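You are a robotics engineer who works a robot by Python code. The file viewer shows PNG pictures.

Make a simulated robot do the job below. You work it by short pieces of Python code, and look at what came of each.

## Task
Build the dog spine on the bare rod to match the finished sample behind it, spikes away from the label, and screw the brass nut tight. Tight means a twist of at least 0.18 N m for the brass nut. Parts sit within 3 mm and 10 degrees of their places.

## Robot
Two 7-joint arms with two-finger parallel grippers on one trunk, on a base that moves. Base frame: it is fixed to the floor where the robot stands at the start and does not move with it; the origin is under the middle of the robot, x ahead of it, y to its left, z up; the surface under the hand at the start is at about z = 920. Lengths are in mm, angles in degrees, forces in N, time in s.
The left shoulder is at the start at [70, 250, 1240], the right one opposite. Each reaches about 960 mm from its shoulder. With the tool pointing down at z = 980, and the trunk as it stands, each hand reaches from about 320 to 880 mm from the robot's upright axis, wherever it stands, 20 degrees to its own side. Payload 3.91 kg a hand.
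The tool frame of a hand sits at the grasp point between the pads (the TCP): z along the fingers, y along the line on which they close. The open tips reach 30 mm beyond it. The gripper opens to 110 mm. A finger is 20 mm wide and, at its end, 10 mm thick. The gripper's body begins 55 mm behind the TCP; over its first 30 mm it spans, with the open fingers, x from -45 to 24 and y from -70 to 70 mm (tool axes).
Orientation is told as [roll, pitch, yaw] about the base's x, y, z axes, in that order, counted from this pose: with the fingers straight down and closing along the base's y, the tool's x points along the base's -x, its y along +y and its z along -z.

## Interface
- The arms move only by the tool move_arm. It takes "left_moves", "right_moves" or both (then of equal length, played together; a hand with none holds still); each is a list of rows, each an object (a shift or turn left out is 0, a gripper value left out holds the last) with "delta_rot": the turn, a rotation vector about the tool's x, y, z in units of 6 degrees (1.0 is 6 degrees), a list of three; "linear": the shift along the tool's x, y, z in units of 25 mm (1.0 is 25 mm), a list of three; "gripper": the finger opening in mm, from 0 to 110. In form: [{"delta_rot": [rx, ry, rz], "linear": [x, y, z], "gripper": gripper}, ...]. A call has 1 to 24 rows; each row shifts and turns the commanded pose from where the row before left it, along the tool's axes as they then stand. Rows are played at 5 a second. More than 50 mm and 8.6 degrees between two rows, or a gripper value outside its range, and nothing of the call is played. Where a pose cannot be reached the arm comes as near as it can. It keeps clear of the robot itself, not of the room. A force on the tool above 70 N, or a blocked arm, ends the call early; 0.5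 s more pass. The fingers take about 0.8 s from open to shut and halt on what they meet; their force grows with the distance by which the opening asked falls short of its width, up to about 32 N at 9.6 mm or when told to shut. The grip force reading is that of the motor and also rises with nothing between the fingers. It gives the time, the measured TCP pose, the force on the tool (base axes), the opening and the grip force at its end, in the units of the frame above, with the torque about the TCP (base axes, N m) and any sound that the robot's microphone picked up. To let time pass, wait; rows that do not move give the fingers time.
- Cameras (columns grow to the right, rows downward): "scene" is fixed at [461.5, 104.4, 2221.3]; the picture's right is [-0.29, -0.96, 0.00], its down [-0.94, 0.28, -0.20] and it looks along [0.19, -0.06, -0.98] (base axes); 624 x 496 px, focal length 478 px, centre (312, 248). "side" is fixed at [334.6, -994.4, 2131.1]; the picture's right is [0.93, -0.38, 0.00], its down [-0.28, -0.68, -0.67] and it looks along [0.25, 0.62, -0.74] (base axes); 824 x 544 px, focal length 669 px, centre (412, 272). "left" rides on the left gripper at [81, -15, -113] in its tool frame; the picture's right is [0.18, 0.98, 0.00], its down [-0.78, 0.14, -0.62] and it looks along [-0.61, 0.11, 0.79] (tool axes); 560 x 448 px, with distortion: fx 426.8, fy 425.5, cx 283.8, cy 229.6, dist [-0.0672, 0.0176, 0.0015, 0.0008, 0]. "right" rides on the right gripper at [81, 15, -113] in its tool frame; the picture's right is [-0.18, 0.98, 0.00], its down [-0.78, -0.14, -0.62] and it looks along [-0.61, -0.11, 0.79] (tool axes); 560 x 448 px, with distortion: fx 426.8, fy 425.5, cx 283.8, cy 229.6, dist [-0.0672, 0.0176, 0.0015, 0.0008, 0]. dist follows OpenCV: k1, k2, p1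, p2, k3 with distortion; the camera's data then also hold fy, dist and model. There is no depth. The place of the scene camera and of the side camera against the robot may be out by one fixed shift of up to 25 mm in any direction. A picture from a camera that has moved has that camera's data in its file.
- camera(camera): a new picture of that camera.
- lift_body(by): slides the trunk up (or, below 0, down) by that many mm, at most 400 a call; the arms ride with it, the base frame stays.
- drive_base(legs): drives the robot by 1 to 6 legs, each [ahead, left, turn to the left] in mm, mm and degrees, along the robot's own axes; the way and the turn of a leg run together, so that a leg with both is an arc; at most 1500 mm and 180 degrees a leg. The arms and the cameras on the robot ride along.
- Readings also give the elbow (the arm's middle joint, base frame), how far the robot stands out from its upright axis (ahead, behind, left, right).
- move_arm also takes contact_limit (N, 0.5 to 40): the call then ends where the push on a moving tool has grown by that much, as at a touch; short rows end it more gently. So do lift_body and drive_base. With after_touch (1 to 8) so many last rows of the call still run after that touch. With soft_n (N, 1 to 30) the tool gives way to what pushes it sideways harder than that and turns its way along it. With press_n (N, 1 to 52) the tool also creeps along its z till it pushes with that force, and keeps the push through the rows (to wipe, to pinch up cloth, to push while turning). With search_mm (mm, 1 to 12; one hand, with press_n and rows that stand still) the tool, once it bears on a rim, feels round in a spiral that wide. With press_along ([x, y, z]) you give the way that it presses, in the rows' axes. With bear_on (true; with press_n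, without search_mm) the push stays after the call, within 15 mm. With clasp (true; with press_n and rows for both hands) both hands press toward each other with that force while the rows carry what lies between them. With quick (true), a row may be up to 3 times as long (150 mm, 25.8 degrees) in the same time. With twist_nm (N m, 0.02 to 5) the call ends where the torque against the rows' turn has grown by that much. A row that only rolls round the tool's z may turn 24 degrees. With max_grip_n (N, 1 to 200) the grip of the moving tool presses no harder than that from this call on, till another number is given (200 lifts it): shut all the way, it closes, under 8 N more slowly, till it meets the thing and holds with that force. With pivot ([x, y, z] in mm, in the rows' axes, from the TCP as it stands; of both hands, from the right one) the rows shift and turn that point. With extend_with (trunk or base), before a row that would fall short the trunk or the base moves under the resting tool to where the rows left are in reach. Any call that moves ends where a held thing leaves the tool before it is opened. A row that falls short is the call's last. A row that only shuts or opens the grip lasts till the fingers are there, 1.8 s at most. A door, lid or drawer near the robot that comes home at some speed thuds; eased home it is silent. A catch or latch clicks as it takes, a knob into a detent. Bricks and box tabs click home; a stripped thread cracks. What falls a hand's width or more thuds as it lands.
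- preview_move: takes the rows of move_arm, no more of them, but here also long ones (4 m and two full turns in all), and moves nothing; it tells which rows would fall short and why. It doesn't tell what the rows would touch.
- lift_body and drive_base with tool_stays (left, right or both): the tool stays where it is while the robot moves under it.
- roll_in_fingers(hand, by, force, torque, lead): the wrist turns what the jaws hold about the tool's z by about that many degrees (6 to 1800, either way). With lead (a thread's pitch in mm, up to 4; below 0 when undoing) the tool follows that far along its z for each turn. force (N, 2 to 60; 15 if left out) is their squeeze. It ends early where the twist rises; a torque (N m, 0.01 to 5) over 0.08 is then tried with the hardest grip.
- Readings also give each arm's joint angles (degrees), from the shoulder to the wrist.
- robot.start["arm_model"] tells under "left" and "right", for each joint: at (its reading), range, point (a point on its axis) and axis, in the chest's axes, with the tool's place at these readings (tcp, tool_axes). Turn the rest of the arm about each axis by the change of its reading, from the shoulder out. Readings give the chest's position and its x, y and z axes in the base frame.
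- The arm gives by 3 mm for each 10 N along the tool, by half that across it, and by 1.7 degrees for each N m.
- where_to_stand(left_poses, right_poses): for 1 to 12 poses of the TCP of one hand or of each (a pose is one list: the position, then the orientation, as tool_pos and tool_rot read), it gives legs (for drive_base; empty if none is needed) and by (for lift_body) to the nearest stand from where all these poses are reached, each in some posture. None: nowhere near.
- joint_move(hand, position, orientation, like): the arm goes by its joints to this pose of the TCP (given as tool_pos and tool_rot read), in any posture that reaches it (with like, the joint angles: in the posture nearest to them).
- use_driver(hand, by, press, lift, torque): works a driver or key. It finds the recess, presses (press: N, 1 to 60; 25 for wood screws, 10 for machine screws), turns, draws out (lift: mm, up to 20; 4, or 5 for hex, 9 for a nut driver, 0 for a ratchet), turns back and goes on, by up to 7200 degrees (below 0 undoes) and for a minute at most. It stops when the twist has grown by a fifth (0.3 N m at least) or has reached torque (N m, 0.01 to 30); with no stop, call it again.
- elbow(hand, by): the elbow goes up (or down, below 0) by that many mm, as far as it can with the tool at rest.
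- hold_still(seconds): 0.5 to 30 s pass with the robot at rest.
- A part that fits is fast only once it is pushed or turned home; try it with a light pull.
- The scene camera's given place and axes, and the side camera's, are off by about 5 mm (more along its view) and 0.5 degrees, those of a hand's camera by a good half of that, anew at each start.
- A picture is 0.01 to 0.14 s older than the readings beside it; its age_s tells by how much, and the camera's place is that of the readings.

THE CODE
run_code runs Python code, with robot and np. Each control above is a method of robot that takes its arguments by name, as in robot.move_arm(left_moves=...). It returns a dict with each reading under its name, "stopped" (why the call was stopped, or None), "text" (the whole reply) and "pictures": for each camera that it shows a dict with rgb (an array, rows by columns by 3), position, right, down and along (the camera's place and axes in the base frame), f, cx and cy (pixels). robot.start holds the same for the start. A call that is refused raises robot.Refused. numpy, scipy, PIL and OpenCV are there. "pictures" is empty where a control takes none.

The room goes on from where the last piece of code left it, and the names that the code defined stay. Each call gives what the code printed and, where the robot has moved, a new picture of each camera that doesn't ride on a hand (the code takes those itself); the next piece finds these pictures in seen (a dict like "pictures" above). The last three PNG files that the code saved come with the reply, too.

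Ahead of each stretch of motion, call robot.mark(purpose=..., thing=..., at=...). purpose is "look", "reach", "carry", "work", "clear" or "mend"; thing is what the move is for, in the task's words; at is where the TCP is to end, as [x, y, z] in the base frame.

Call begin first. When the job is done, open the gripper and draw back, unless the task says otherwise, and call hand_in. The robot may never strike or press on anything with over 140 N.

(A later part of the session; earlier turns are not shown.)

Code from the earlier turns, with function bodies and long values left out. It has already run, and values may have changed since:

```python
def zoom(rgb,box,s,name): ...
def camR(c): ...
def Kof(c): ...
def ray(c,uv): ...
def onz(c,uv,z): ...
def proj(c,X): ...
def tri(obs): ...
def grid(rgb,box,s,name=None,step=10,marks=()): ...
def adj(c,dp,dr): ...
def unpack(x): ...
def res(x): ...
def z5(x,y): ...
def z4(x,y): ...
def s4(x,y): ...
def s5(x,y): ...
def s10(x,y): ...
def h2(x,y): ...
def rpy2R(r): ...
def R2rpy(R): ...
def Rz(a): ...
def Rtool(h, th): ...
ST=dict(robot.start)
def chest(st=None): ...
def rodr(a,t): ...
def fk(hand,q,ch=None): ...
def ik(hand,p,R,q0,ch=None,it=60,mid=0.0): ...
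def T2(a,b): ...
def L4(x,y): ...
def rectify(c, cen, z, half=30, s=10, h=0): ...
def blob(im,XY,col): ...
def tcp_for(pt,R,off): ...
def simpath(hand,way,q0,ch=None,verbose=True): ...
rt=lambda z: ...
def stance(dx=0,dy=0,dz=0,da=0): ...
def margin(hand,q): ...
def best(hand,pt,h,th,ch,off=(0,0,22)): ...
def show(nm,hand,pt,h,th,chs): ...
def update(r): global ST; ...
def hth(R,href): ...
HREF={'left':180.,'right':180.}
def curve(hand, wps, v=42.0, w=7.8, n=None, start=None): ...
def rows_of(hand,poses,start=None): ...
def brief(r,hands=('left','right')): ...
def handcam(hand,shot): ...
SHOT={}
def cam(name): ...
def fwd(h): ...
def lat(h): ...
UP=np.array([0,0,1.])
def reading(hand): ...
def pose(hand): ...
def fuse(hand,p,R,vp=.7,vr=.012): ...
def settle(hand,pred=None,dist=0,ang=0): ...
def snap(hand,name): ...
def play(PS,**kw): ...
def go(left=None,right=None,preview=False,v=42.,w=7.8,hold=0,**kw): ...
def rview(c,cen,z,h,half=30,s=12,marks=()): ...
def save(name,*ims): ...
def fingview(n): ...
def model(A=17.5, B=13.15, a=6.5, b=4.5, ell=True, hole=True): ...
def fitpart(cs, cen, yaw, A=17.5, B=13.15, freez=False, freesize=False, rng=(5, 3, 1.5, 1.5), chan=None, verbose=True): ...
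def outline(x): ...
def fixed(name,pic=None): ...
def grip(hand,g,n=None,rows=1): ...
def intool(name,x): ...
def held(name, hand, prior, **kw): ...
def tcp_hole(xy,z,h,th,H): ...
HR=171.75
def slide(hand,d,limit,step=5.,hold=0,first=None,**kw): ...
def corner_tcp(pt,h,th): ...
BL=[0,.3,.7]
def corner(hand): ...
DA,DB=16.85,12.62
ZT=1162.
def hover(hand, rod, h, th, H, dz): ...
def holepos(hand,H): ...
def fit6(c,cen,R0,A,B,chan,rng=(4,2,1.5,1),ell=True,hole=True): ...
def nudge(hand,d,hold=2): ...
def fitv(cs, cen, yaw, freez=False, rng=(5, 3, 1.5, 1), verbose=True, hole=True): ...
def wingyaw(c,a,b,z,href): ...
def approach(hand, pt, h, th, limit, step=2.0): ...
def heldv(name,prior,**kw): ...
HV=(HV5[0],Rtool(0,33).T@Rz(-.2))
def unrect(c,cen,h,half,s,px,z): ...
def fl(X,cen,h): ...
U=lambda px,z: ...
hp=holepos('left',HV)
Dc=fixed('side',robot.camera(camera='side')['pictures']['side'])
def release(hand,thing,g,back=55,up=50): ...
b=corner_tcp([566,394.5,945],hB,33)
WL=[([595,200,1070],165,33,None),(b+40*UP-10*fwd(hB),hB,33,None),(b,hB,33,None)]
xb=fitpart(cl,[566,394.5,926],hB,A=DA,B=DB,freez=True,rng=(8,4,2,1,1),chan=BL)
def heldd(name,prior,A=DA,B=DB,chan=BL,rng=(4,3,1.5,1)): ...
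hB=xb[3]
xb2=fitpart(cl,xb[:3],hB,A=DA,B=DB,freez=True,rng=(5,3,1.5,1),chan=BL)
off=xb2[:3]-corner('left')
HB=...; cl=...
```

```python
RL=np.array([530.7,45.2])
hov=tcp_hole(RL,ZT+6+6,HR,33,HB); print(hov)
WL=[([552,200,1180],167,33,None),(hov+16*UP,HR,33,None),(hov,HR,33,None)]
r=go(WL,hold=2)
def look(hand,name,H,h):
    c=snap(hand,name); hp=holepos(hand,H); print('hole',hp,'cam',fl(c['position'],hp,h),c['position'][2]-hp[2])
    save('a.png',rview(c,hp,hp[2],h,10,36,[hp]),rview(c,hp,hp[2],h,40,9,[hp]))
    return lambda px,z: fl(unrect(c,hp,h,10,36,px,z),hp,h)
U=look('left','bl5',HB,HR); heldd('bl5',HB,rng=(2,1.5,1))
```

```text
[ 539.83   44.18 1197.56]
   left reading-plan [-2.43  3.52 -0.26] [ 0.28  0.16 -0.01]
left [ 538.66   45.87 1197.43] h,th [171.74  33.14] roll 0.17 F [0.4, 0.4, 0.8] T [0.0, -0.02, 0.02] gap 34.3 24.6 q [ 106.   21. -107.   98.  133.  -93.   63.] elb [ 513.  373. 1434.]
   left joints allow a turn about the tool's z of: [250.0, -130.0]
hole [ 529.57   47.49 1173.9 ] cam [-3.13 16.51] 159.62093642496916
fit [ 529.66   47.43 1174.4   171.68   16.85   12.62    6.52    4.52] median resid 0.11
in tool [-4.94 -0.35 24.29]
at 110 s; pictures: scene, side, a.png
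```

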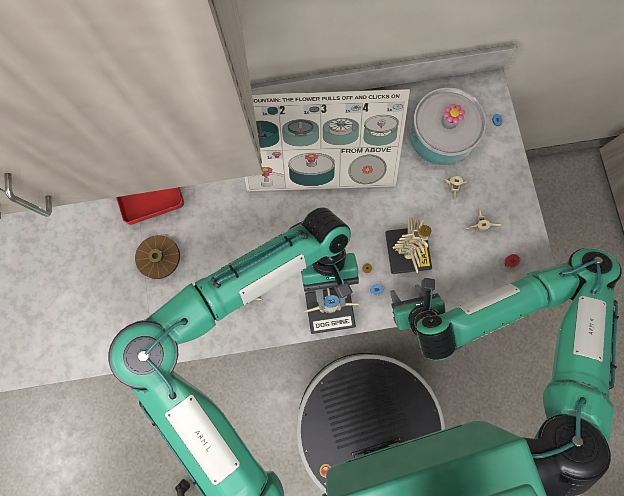

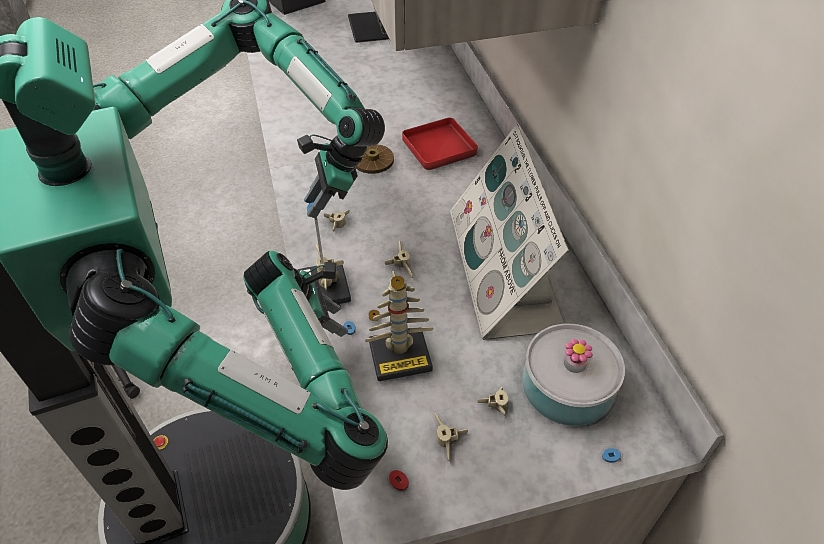

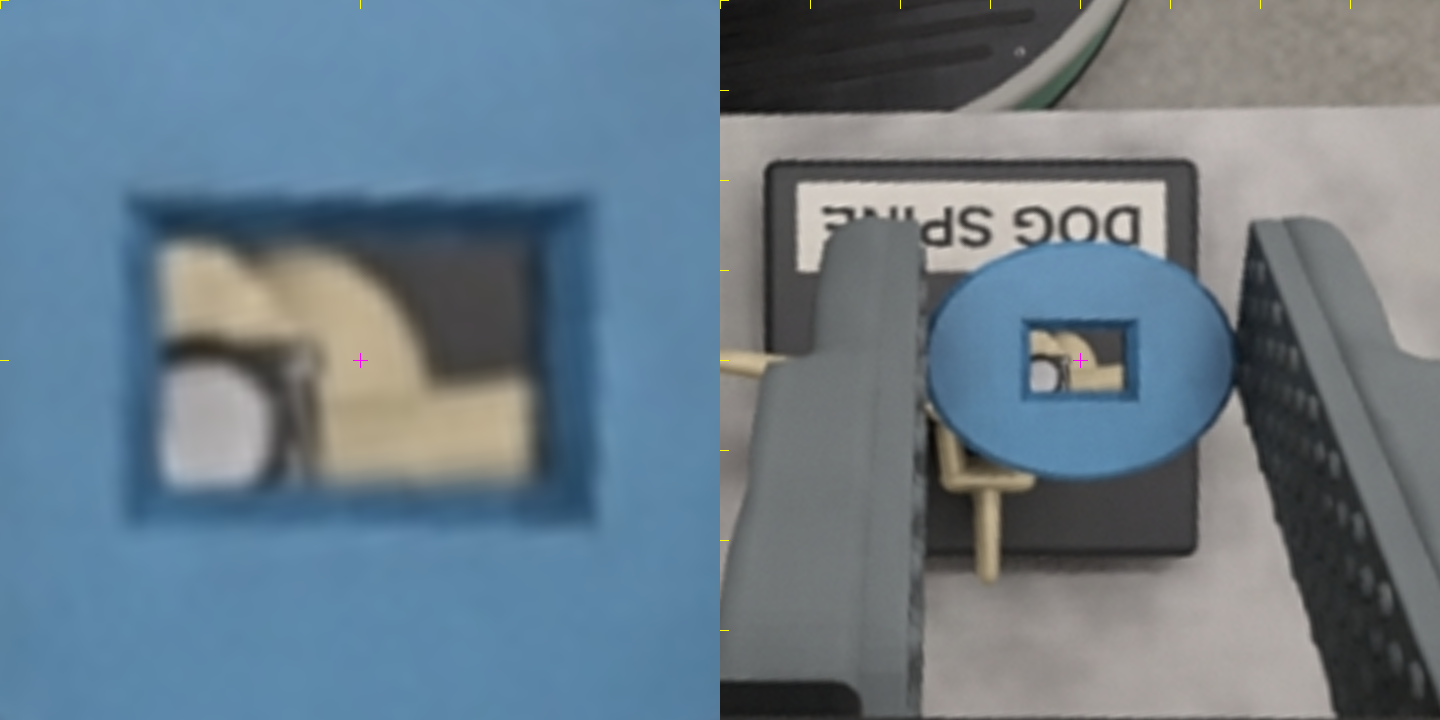

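```python
print(U((203,432),1162),U((321,341),1144.5)+[-3,5])
r=nudge('left',-1.8*fwd(HR)+3.2*lat(HR)-3*UP)
U=look('left','bl6',HB,HR)
```

```text
[-1.93  3.44] [-1.81  3.23]
   left reading-plan [ 0.24  1.13 -1.04] [ 0.09  0.05 -0.  ]
left [ 540.12   43.25 1194.17] h,th [171.74  33.16] roll 0.20 F [0.1, 0.1, 0.4] T [0.04, -0.06, 0.01] gap 34.3 24.0 q [ 105.   20. -106.   97.  132.  -93.   62.] elb [ 514.  371. 1429.]
   left joints allow a turn about the tool's z of: [240.0, -130.0]
hole [ 531.03   44.51 1170.92] cam [-3.21 16.6 ] 159.60984720102851
at 111 s; pictures: scene, side, a.png
```

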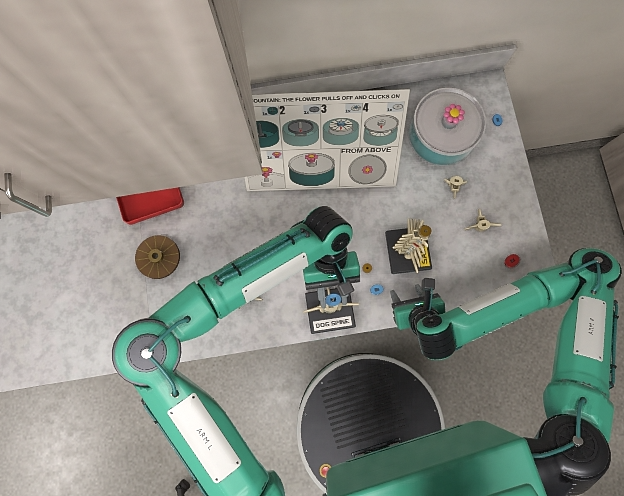

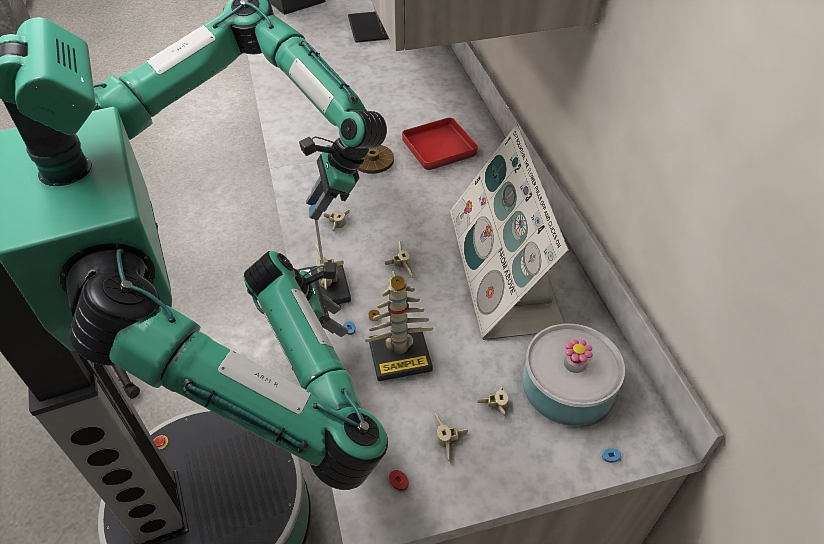

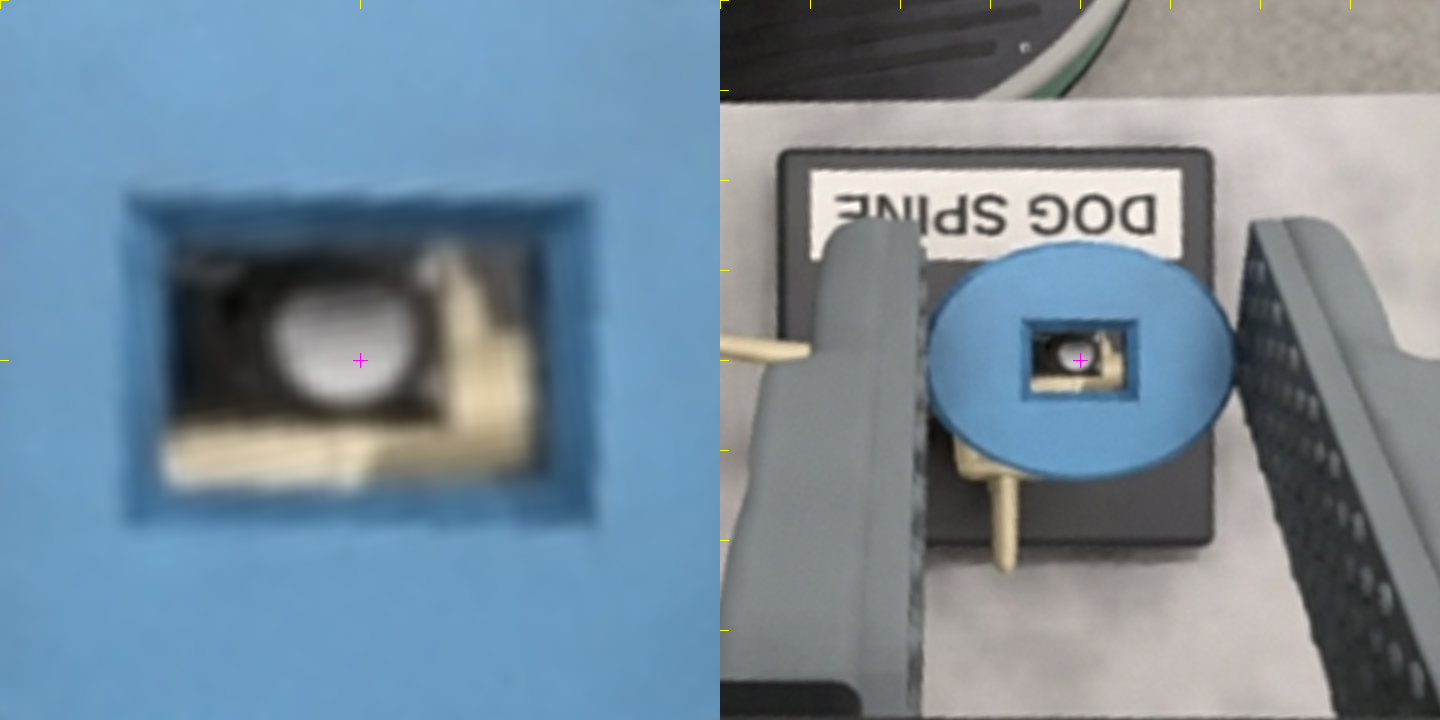

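```python
r=slide('left',[0,0,-15],4,step=2,hold=2,first=.1*fwd(HR))
U=look('left','bl7',HB,HR)
```

```text
left reading-plan [-0.11 -3.41 -0.25] [-0.02  0.14 -0.05]
left [ 540.09   42.79 1179.41] h,th [171.72  33.2 ] roll 0.19 F [-1.4, 0.1, 0.1] T [-0.03, 0.02, 0.02] gap 34.3 24.7 q [ 104.   20. -107.   97.  131.  -92.   62.] elb [ 520.  368. 1423.]
   left joints allow a turn about the tool's z of: [240.0, -130.0]
hole [ 530.77   43.75 1155.86] cam [-3.32 16.57] 159.61059789577666
at 113 s; pictures: scene, side, a.png
```

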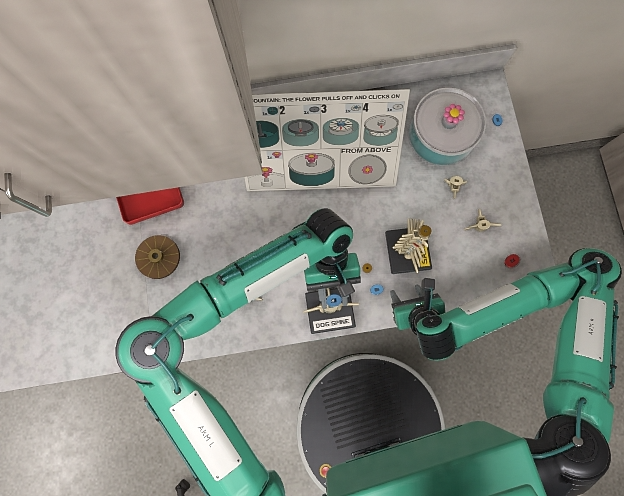

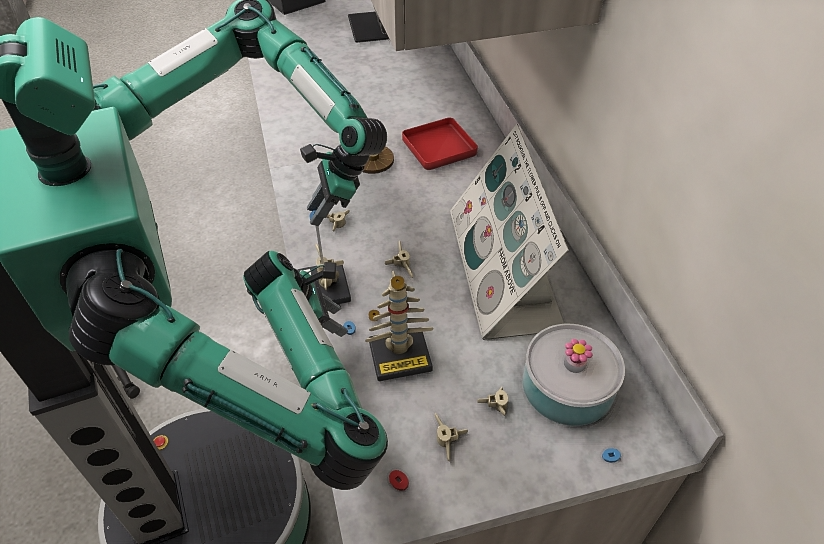

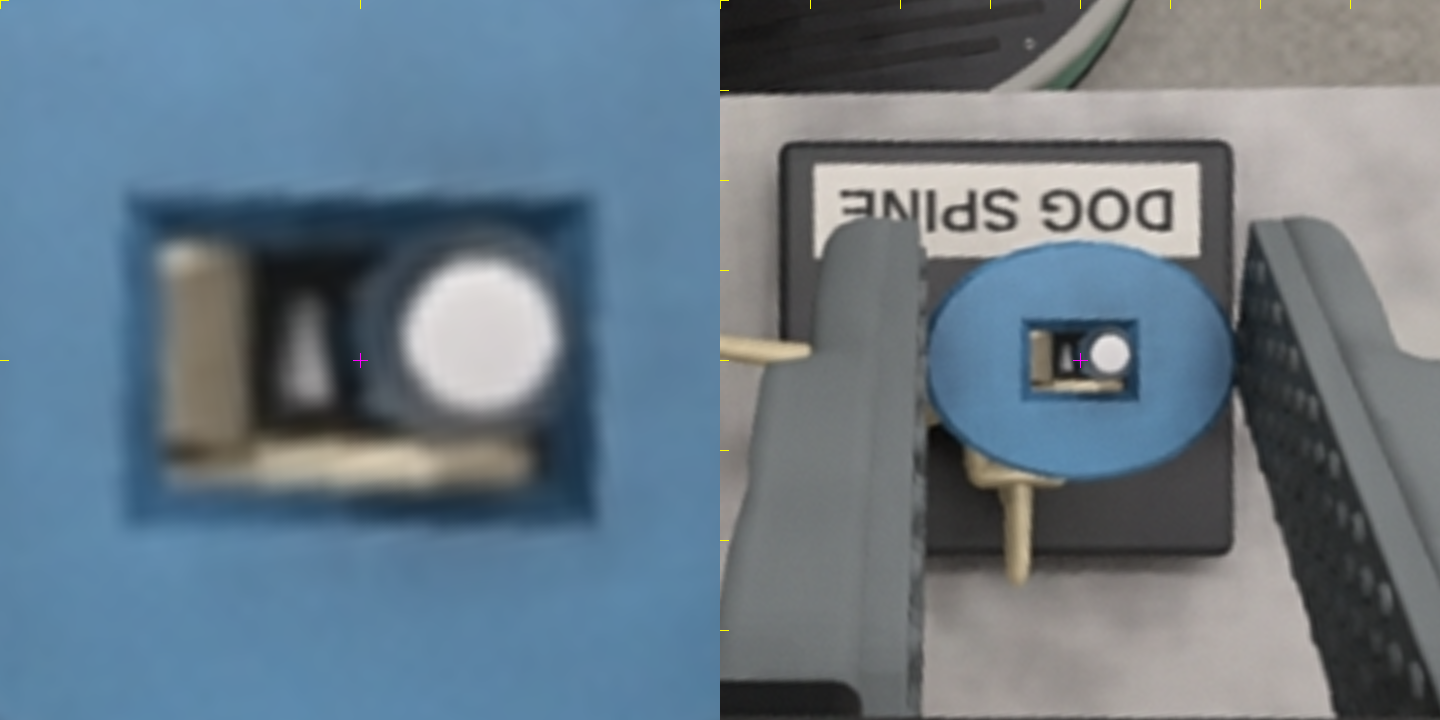

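```python
print(U((481,334),1162),U((246,438),1144.5)+[3,-5])
r=nudge('left',.6*fwd(HR)-2.2*lat(HR)-1*UP)
U=look('left','bl8',HB,HR)
```

```text
[ 0.55 -2.61] [ 0.9 -2.8]
   left reading-plan [ 0.21 -1.9  -0.68] [ 0.13 -0.12 -0.04]
left [ 539.72   44.62 1178.28] h,th [171.71  33.18] roll 0.23 F [0.5, 0.3, -1.0] T [0.03, 0.0, 0.01] gap 34.3 24.7 q [ 104.   20. -107.   97.  131.  -92.   62.] elb [ 519.  370. 1424.]
   left joints allow a turn about the tool's z of: [240.0, -130.0]
hole [ 530.56   45.58 1154.9 ] cam [-3.25 16.67] 159.60203147220614
at 114 s; pictures: scene, side, a.png
```

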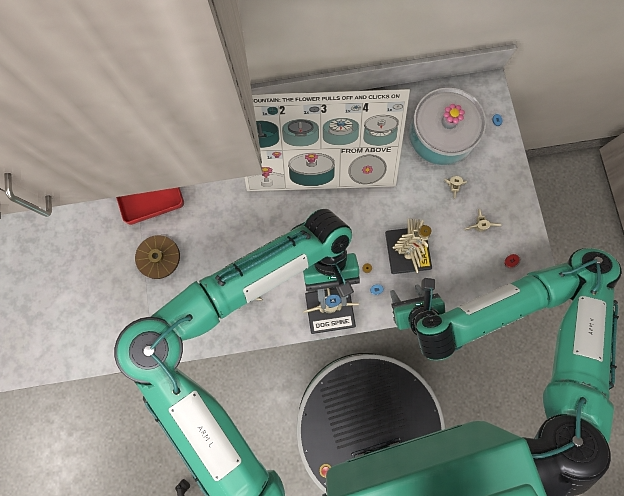

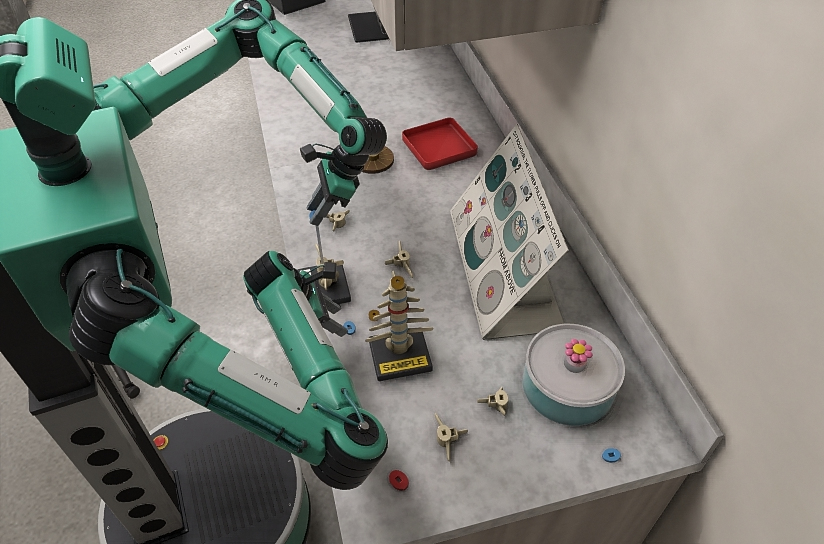

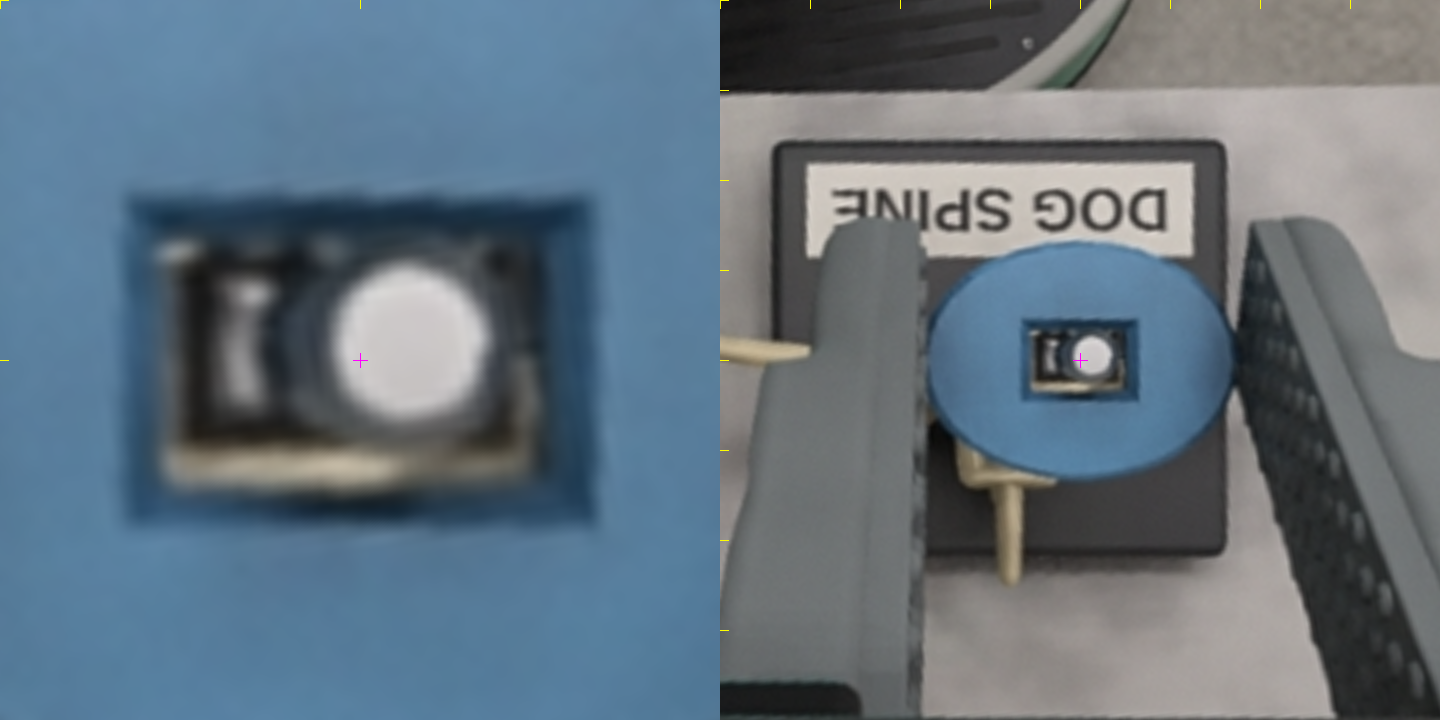

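```python
r=slide('left',[0,0,-24],6,step=3,hold=2,first=.3*fwd(HR)-.55*lat(HR))
U=look('left','bl9',HB,HR)
```

```text
left reading-plan [-0.83 -1.44 -0.53] [ 0.01 -0.08  0.02]
left [ 539.42   44.85 1154.36] h,th [171.72  33.16] roll 0.23 F [0.1, -2.4, -0.1] T [-0.06, 0.04, 0.03] gap 34.3 25.0 q [ 102.   20. -109.   97.  129.  -89.   62.] elb [ 521.  368. 1415.]
   left joints allow a turn about the tool's z of: [240.0, -140.0]
hole [ 530.27   45.88 1130.75] cam [-3.2  16.69] 159.60144731373362
at 116 s; pictures: scene, side, a.png
```

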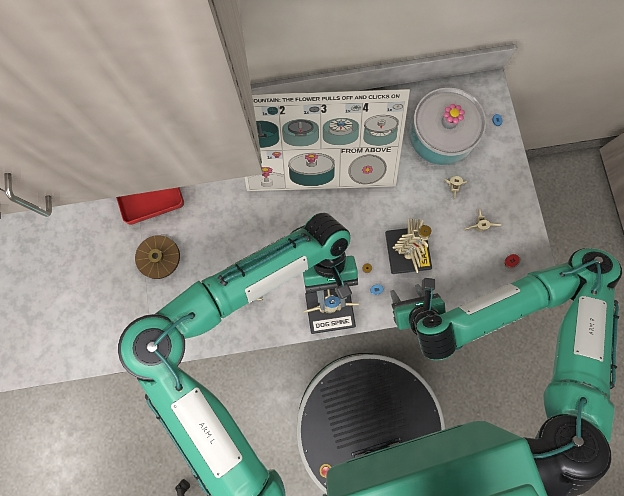

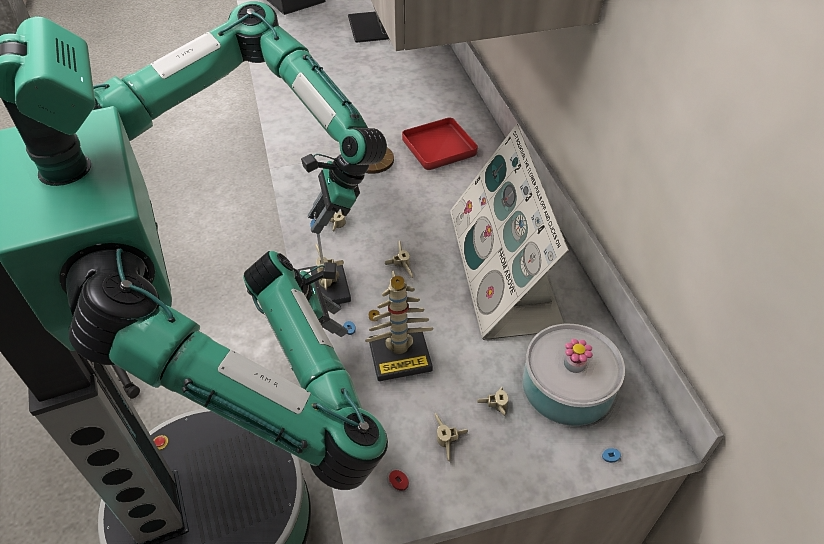

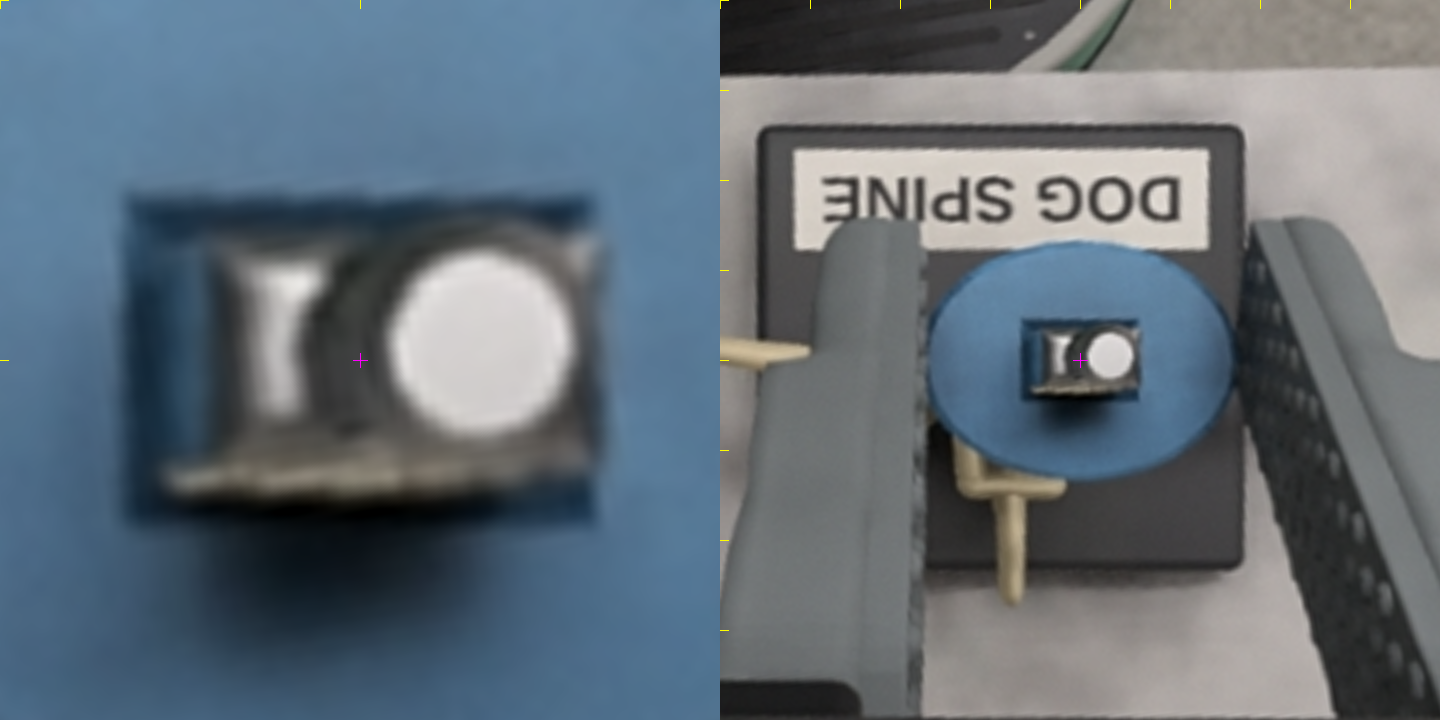

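```python
r=slide('left',[0,0,-113],9,step=5,first=[.5,-.7,0])
cl=snap('left','bl10'); print(holepos('left',HB)); zoom(cl['rgb'],(0,0,560,320),2,'left.png')
```

```text
STOPPED: stopped in row 23 (left hand): the force on the tool changed by as much as was asked; the commanded pose now lies on the row's line, as far along as the tool got
left [ 539.95   44.05 1042.8 ] h,th [171.72  33.16] roll 0.23 F [-1.0, 0.6, 1.0] T [-0.02, 0.03, -0.03] gap 34.3 24.1 q [  93.   18. -114.   94.  122.  -82.   59.] elb [ 534.  353. 1351.]
   left joints allow a turn about the tool's z of: [240.0, -130.0] | stopped in row 23 (left hand): the force on the tool changed by as much as was asked; the commanded pose now lies on the row's line, as far along as the tool got
[ 530.45   45.21 1019.62]
at 121 s; pictures: scene, side, left.png
```

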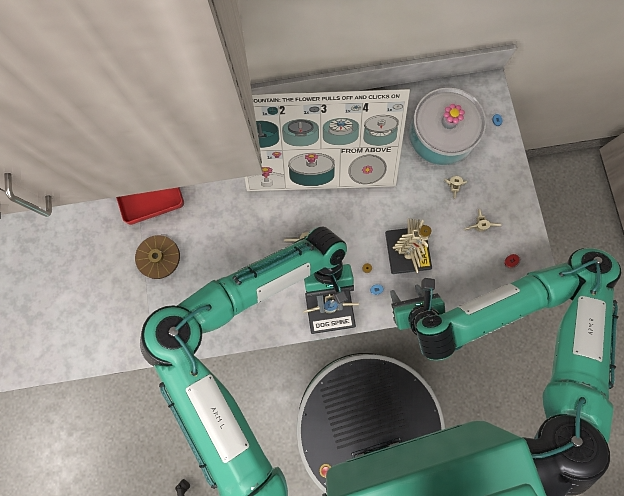

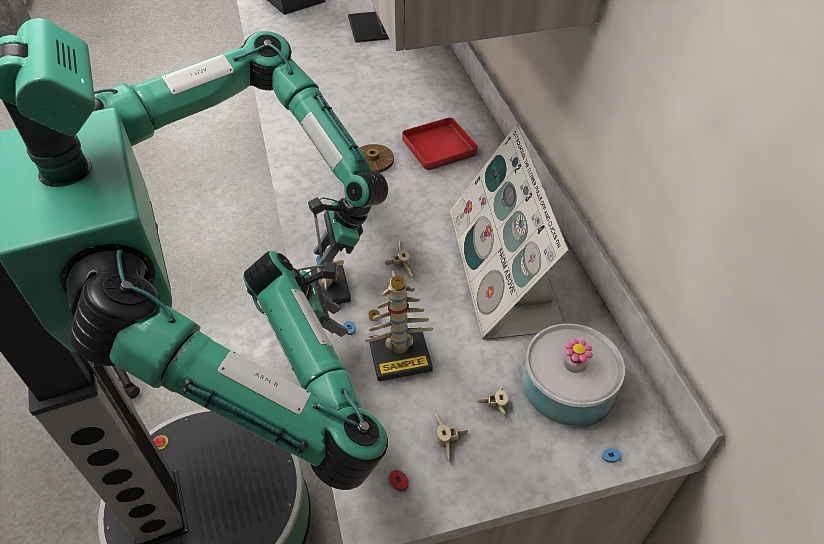

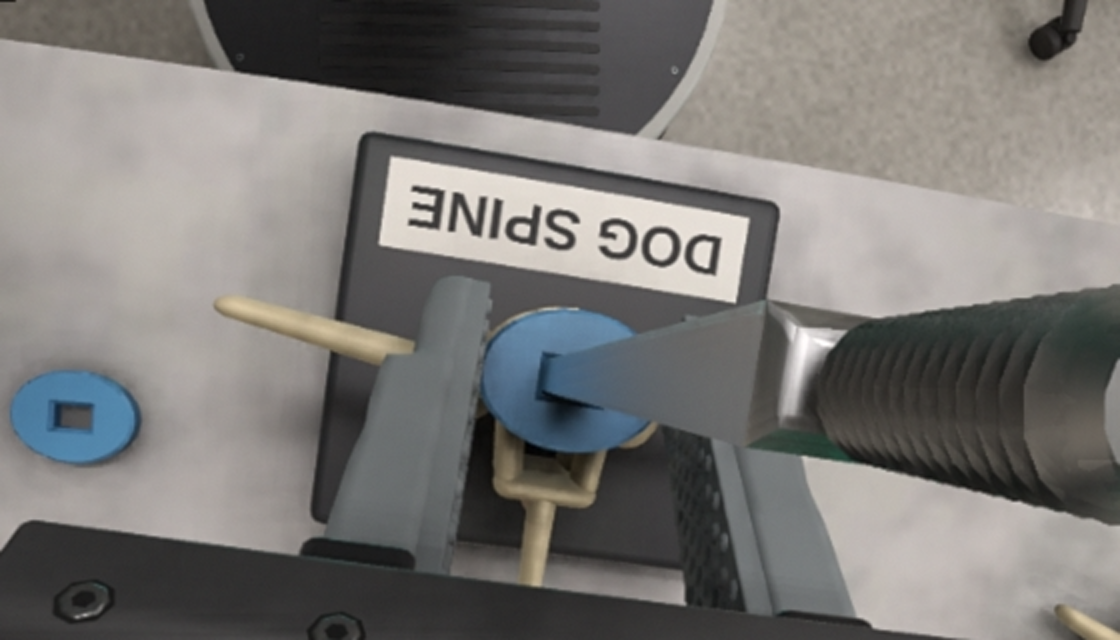

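```python
r=release('left','blue disc',52,back=55,up=35)
hV=172.6; b=corner_tcp([731.5,50,965],hV,31)
WL=[(b+38*UP+25*fwd(hV),hV,31,None),(b,hV,31,None)]
go(WL+[(b-26*UP,hV,31,None)],preview=True)
for dz in (20,0,-26):
    print(ik('left',b+dz*UP,Rtool(hV,31),ST['left_joint angles'])[:3])
print(robot.where_to_stand(left_poses=[[*(b-26*UP),*R2rpy(Rtool(hV,31))]])['text'])
```

```text
left [ 539.63   44.08 1043.15] h,th [171.72  33.16] roll 0.23 F [0.6, 0.5, 0.2] T [0.0, 0.04, 0.01] gap 52.3 0.1 q [  93.   18. -114.   94.  122.  -82.   59.] elb [ 534.  353. 1351.]
   left joints allow a turn about the tool's z of: [240.0, -130.0]
   left reading-plan [-0.36  0.44  1.65] [ 0.06 -0.17  0.03]
left [ 593.94   36.3  1078.68] h,th [171.73  33.12] roll 0.02 F [0.8, 0.4, -0.5] T [0.02, -0.02, 0.0] gap 52.3 0.1 q [  95.   15. -111.   84.  124.  -90.   54.] elb [ 534.  335. 1359.]
   left joints allow a turn about the tool's z of: [230.0, -140.0]
rows 7
every row is in reach
(array([  85.13,    0.46, -114.06,   39.4 ,  121.03,  -98.29,   28.4 ]), np.float64(1.021715233890008e-07), np.float64(1.493954855161324e-08))
(array([  83.19,   -0.54, -114.41,   36.98,  120.29,  -97.55,   27.12]), np.float64(3.6360931173891136e-07), np.float64(5.1571036787628724e-08))
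(array([  80.51,   -2.16, -114.87,   33.05,  119.36,  -96.77,   25.11]), np.float64(2.626669982648452e-06), np.float64(3.546450480348043e-07))
legs: [[75.0, 0.0, 0.0], [0.0, 0.0, -15.0]]
by: 0.0
at 123 s; pictures: scene, side
```

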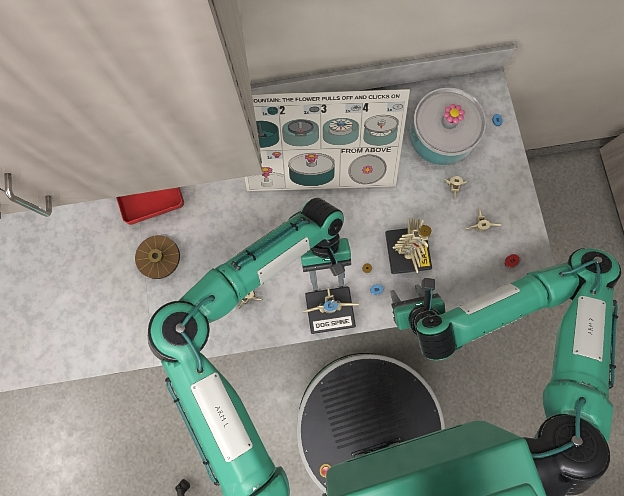

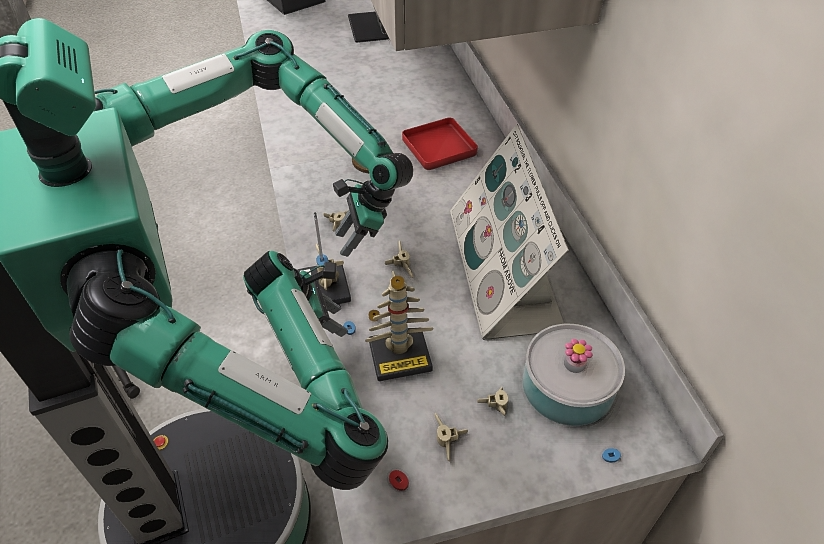

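```python
robot.mark(purpose='reach',thing='second vertebra',at=(b-25*UP).tolist())
r=go(WL)
cl=snap('left','v2a'); zoom(cl['rgb'],(0,0,560,320),2,'left.png')
xv=fitv(cl,[731.5,50,948.8],hV,freez=True,rng=(8,5,3,1.5,1))
save('a.png',rview(cl,xv,xv[2],hV,35,10,outline(xv)))
```

```text
left reading-plan [-0.02  1.69  2.53] [-0.34  0.04  0.11]
left [738.31  49.97 997.16] h,th [172.65  31.  ] roll -0.17 F [-0.4, -0.4, -0.1] T [0.0, -0.01, 0.01] gap 52.3 0.0 q [  84.    1. -115.   40.  121.  -97.   28.] elb [ 543.  237. 1286.]
   left joints allow a turn about the tool's z of: [200.0, -150.0]
fitv [731.31  50.63 948.72 173.49] resid 0.23
at 125 s; pictures: scene, side, left.png, a.png
```

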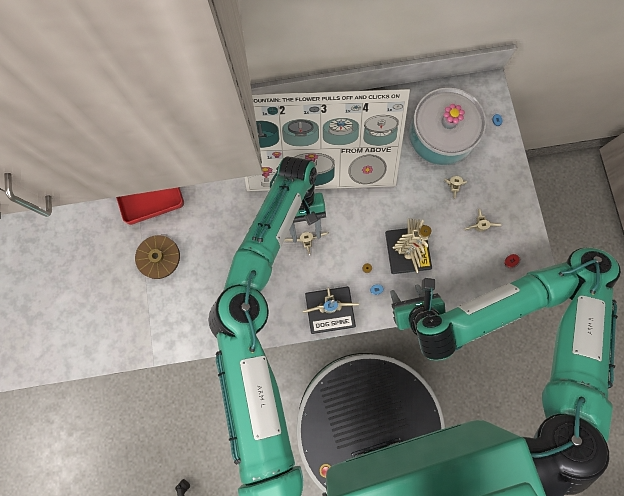

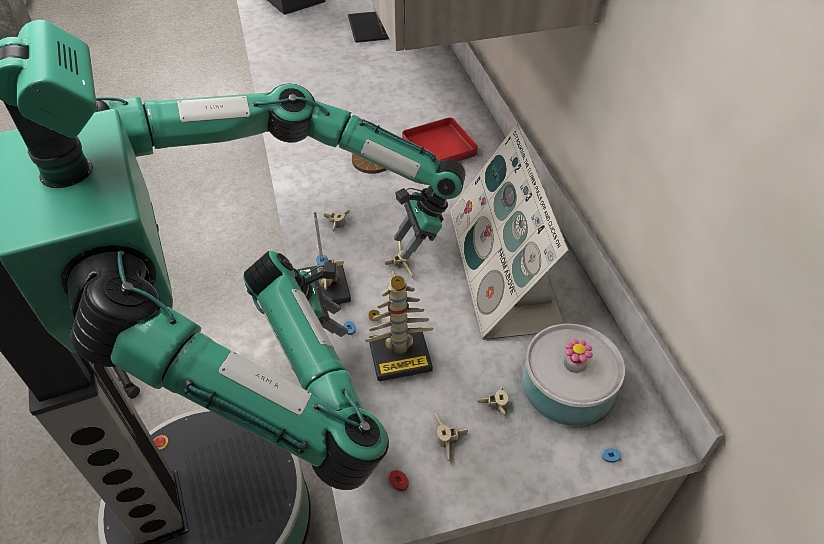

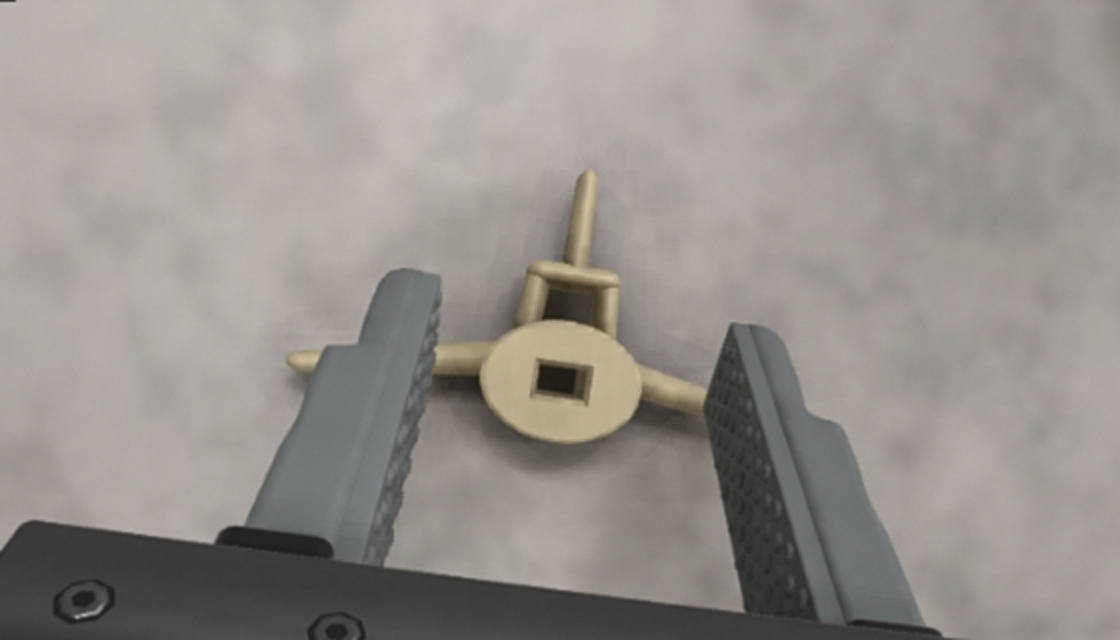

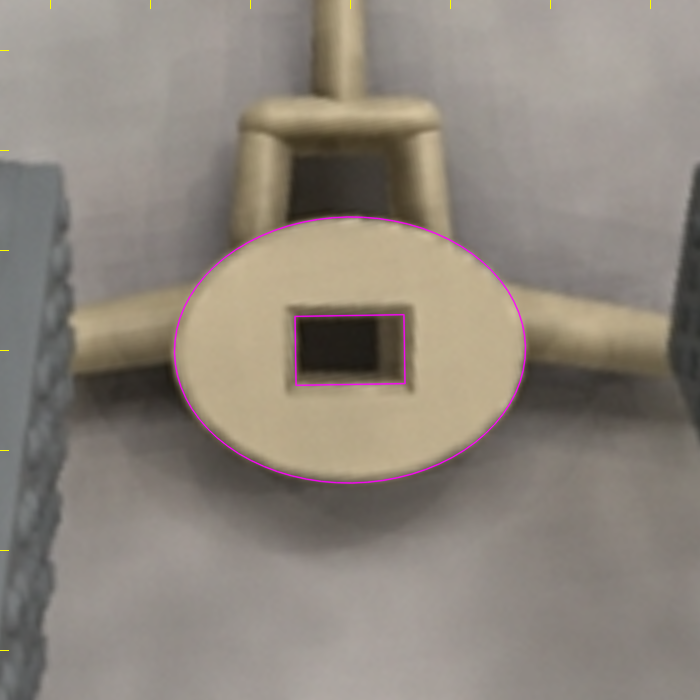

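```python
def pickv(hand,nm,xv,h,th,thing,dest,a=0.,d=8.6,lift=45):
    r=approach(hand,np.r_[xv[:2],xv[2]-d]+a*fwd(h),h,th,2.5,step=2.5)
    c=snap(hand,nm+'b'); x=fitv(c,xv[:3],h,freez=True); off=x[:3]-corner(hand); print('part-corner',off@fwd(h),off@lat(h),off[2])
    if not(abs(off@fwd(h)+a)<2.2 and abs(off@lat(h))<4 and off[2]>6.5):
        save('a.png',rview(c,x,x[2],h,40,9,outline(x))); return None
    grip(hand,0,28)
    snap(hand,nm+'c'); x1,H=heldv(nm+'c',intool(nm+'b',x),freez=True)
    robot.mark(purpose='carry',thing=thing,at=dest)
    p,R=pose(hand); go(**{hand:[(p+lift*UP,h,th,None)]},v=22)
    c=snap(hand,nm+'d'); x2,H=heldv(nm+'d',H,freez=True)
    save('a.png',rview(cam(nm+'c'),x1,x1[2],h,40,9,outline(x1)),rview(c,x2,x2[2],h,40,9,outline(x2))); return H
hV=173.0
HV=pickv('left','v2',xv,hV,31,'second vertebra',[522,46,1070],a=-.5)
```

```text
left reading-plan [ 1.46 -0.13 -1.68] [-0.27 -0.07 -0.25]
left [739.03  49.69 970.53] h,th [172.92  30.97] roll -0.09 F [0.8, 1.0, 0.4] T [0.05, -0.01, -0.02] gap 52.3 0.1 q [  81.   -1. -115.   35.  120.  -96.   26.] elb [ 538.  224. 1264.]
   left joints allow a turn about the tool's z of: [200.0, -150.0]
corner [732.22  50.49 939.66]
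fitv [731.11  51.25 949.08 173.62] resid 0.19
part-corner 1.4123952158067576 -0.6581070454469572 9.338590977348304
left [739.25  49.63 970.61] h,th [172.92  30.97] roll -0.09 F [-1.1, -0.7, -0.6] T [0.03, -0.01, 0.01] gap 33.2 25.4 q [  81.   -1. -114.   36.  120.  -96.   27.] elb [ 538.  227. 1264.]
   left joints allow a turn about the tool's z of: [200.0, -150.0]
fitv [729.76  50.3  949.14 173.38] resid 0.21
in tool [-3.02 -0.29 23.12]
   left reading-plan [ 0.66 -0.58  0.38] [-0.28 -0.17  0.15]
left [ 739.16   49.37 1015.59] h,th [173.04  30.94] roll -0.07 F [-0.2, -0.4, 0.5] T [-0.01, 0.03, 0.02] gap 33.2 25.5 q [  85.    1. -112.   41.  120.  -98.   30.] elb [ 540.  244. 1297.]
   left joints allow a turn about the tool's z of: [200.0, -150.0]
fitv [729.87  49.96 993.65 173.37] resid 0.12
in tool [-3.42 -0.34 23.8 ]
at 130 s; pictures: scene, side, a.png
```

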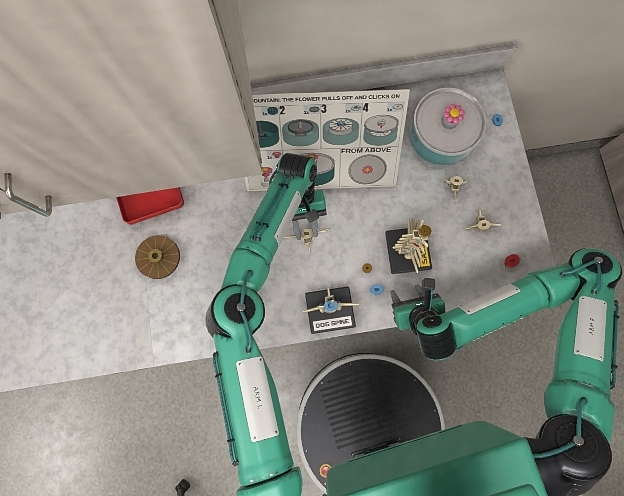

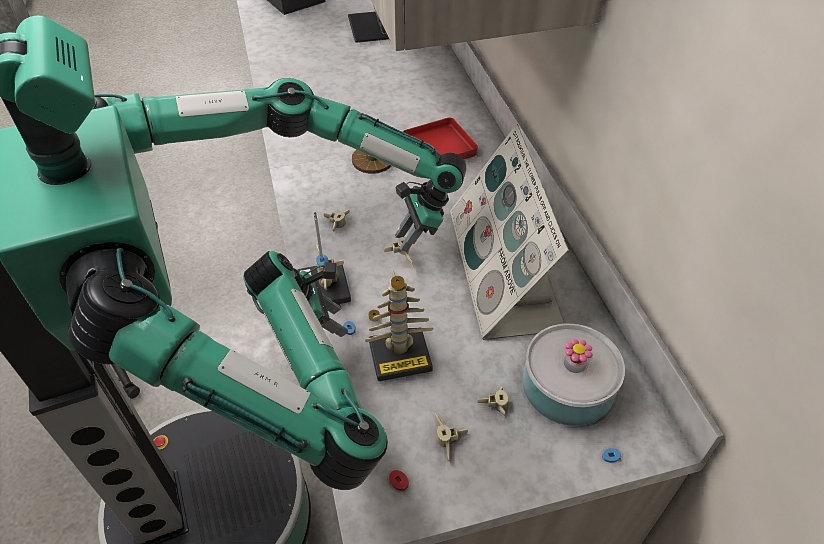

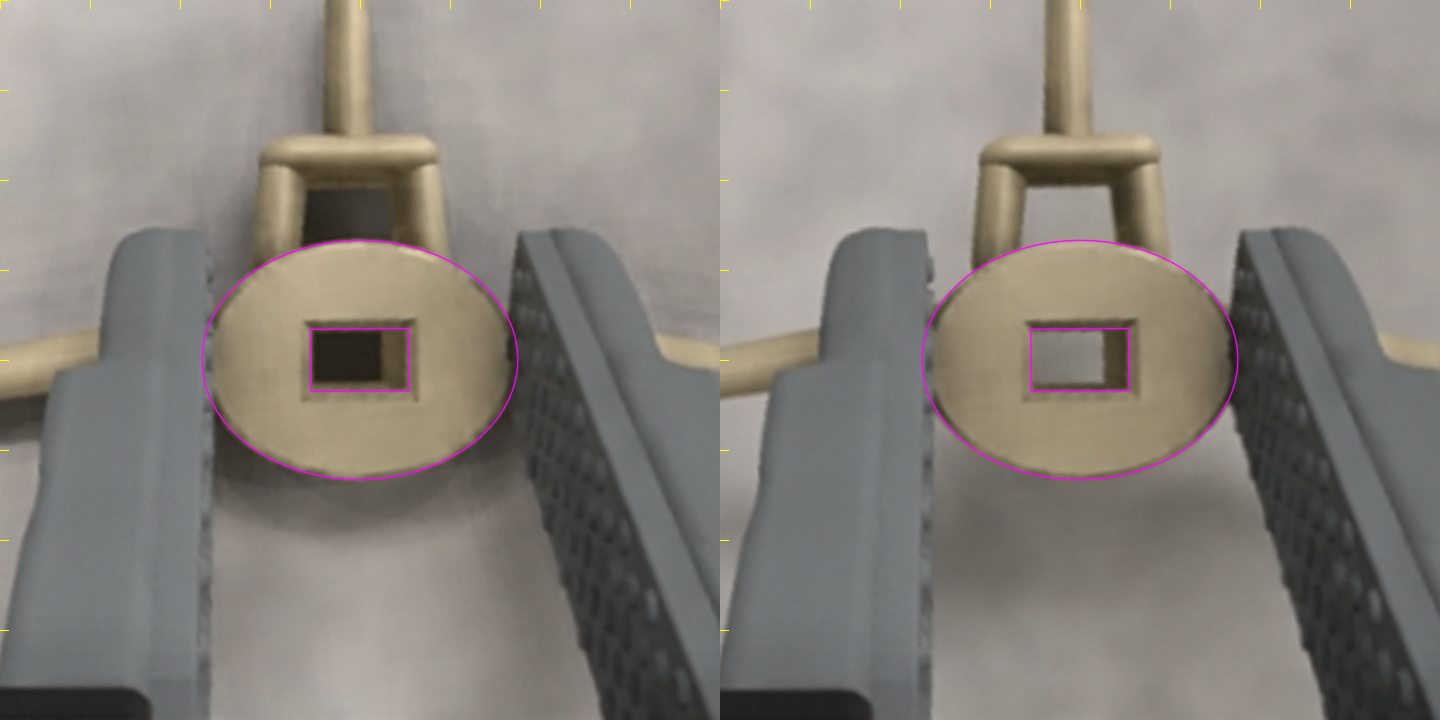

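```python
HV=(HV[0],Rtool(0,31).T@Rz(.3)); hP=HS=-8.25; hP=HS-.3
hov=tcp_hole(RL,ZT+28+6,hP,31,HV); print(hov)
WL=[([690,70,1150],130,31,None),([625,78,1225],80,31,None),(hov+14*UP,hP,31,None),(hov,hP,31,None)]
go(WL+[(hov-150*UP,hP,31,None)],preview=True)
q=np.array(ST['left_joint angles'])
for p,R,g in curve('left',WL+[(hov-150*UP,hP,31,None)])[::3]:
    q,ep,er,pts=ik('left',p,R,q,it=25,mid=.1); print(q.round(0),round(ep+er,1),pts[3].round(0),pts[5].round(0))
```

```text
[ 521.42   46.25 1218.16]
rows 29
every row is in reach
[  85.    2. -111.   42.  117. -100.   28.] 0.0 [ 544.  241. 1298.] [ 832.   34. 1190.]
[  97.    5. -117.   58.  118. -102.   15.] 0.0 [ 544.  264. 1378.] [ 792.   11. 1269.]
[ 107.    6. -120.   72.  116. -101.    1.] 0.0 [ 532.  274. 1445.] [ 738.   -9. 1325.]
[ 115.    8. -120.   86.  112.  -98.  -12.] 0.0 [ 512.  288. 1498.] [ 672.  -20. 1368.]
[ 120.   11. -118.   99.  104.  -95.  -25.] 0.0 [ 495.  308. 1527.] [ 604.  -18. 1388.]
[ 121.   15. -115.  111.   95.  -90.  -36.] 0.0 [ 486.  330. 1534.] [ 540.   -7. 1391.]
[ 121.   18. -112.  121.   86.  -86.  -49.] 0.0 [ 481.  357. 1531.] [ 487.   13. 1393.]
[ 119.   23. -108.  129.   79.  -81.  -64.] 0.0 [ 477.  387. 1516.] [ 446.   39. 1394.]
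[ 114.   27. -106.  134.   70.  -77.  -77.] 0.0 [ 484.  410. 1481.] [ 425.   61. 1371.]
[  95.   25. -112.  132.   48.  -79.  -72.] 0.0 [ 515.  400. 1366.] [ 425.   61. 1248.]
at 130 s; pictures: scene, side
```

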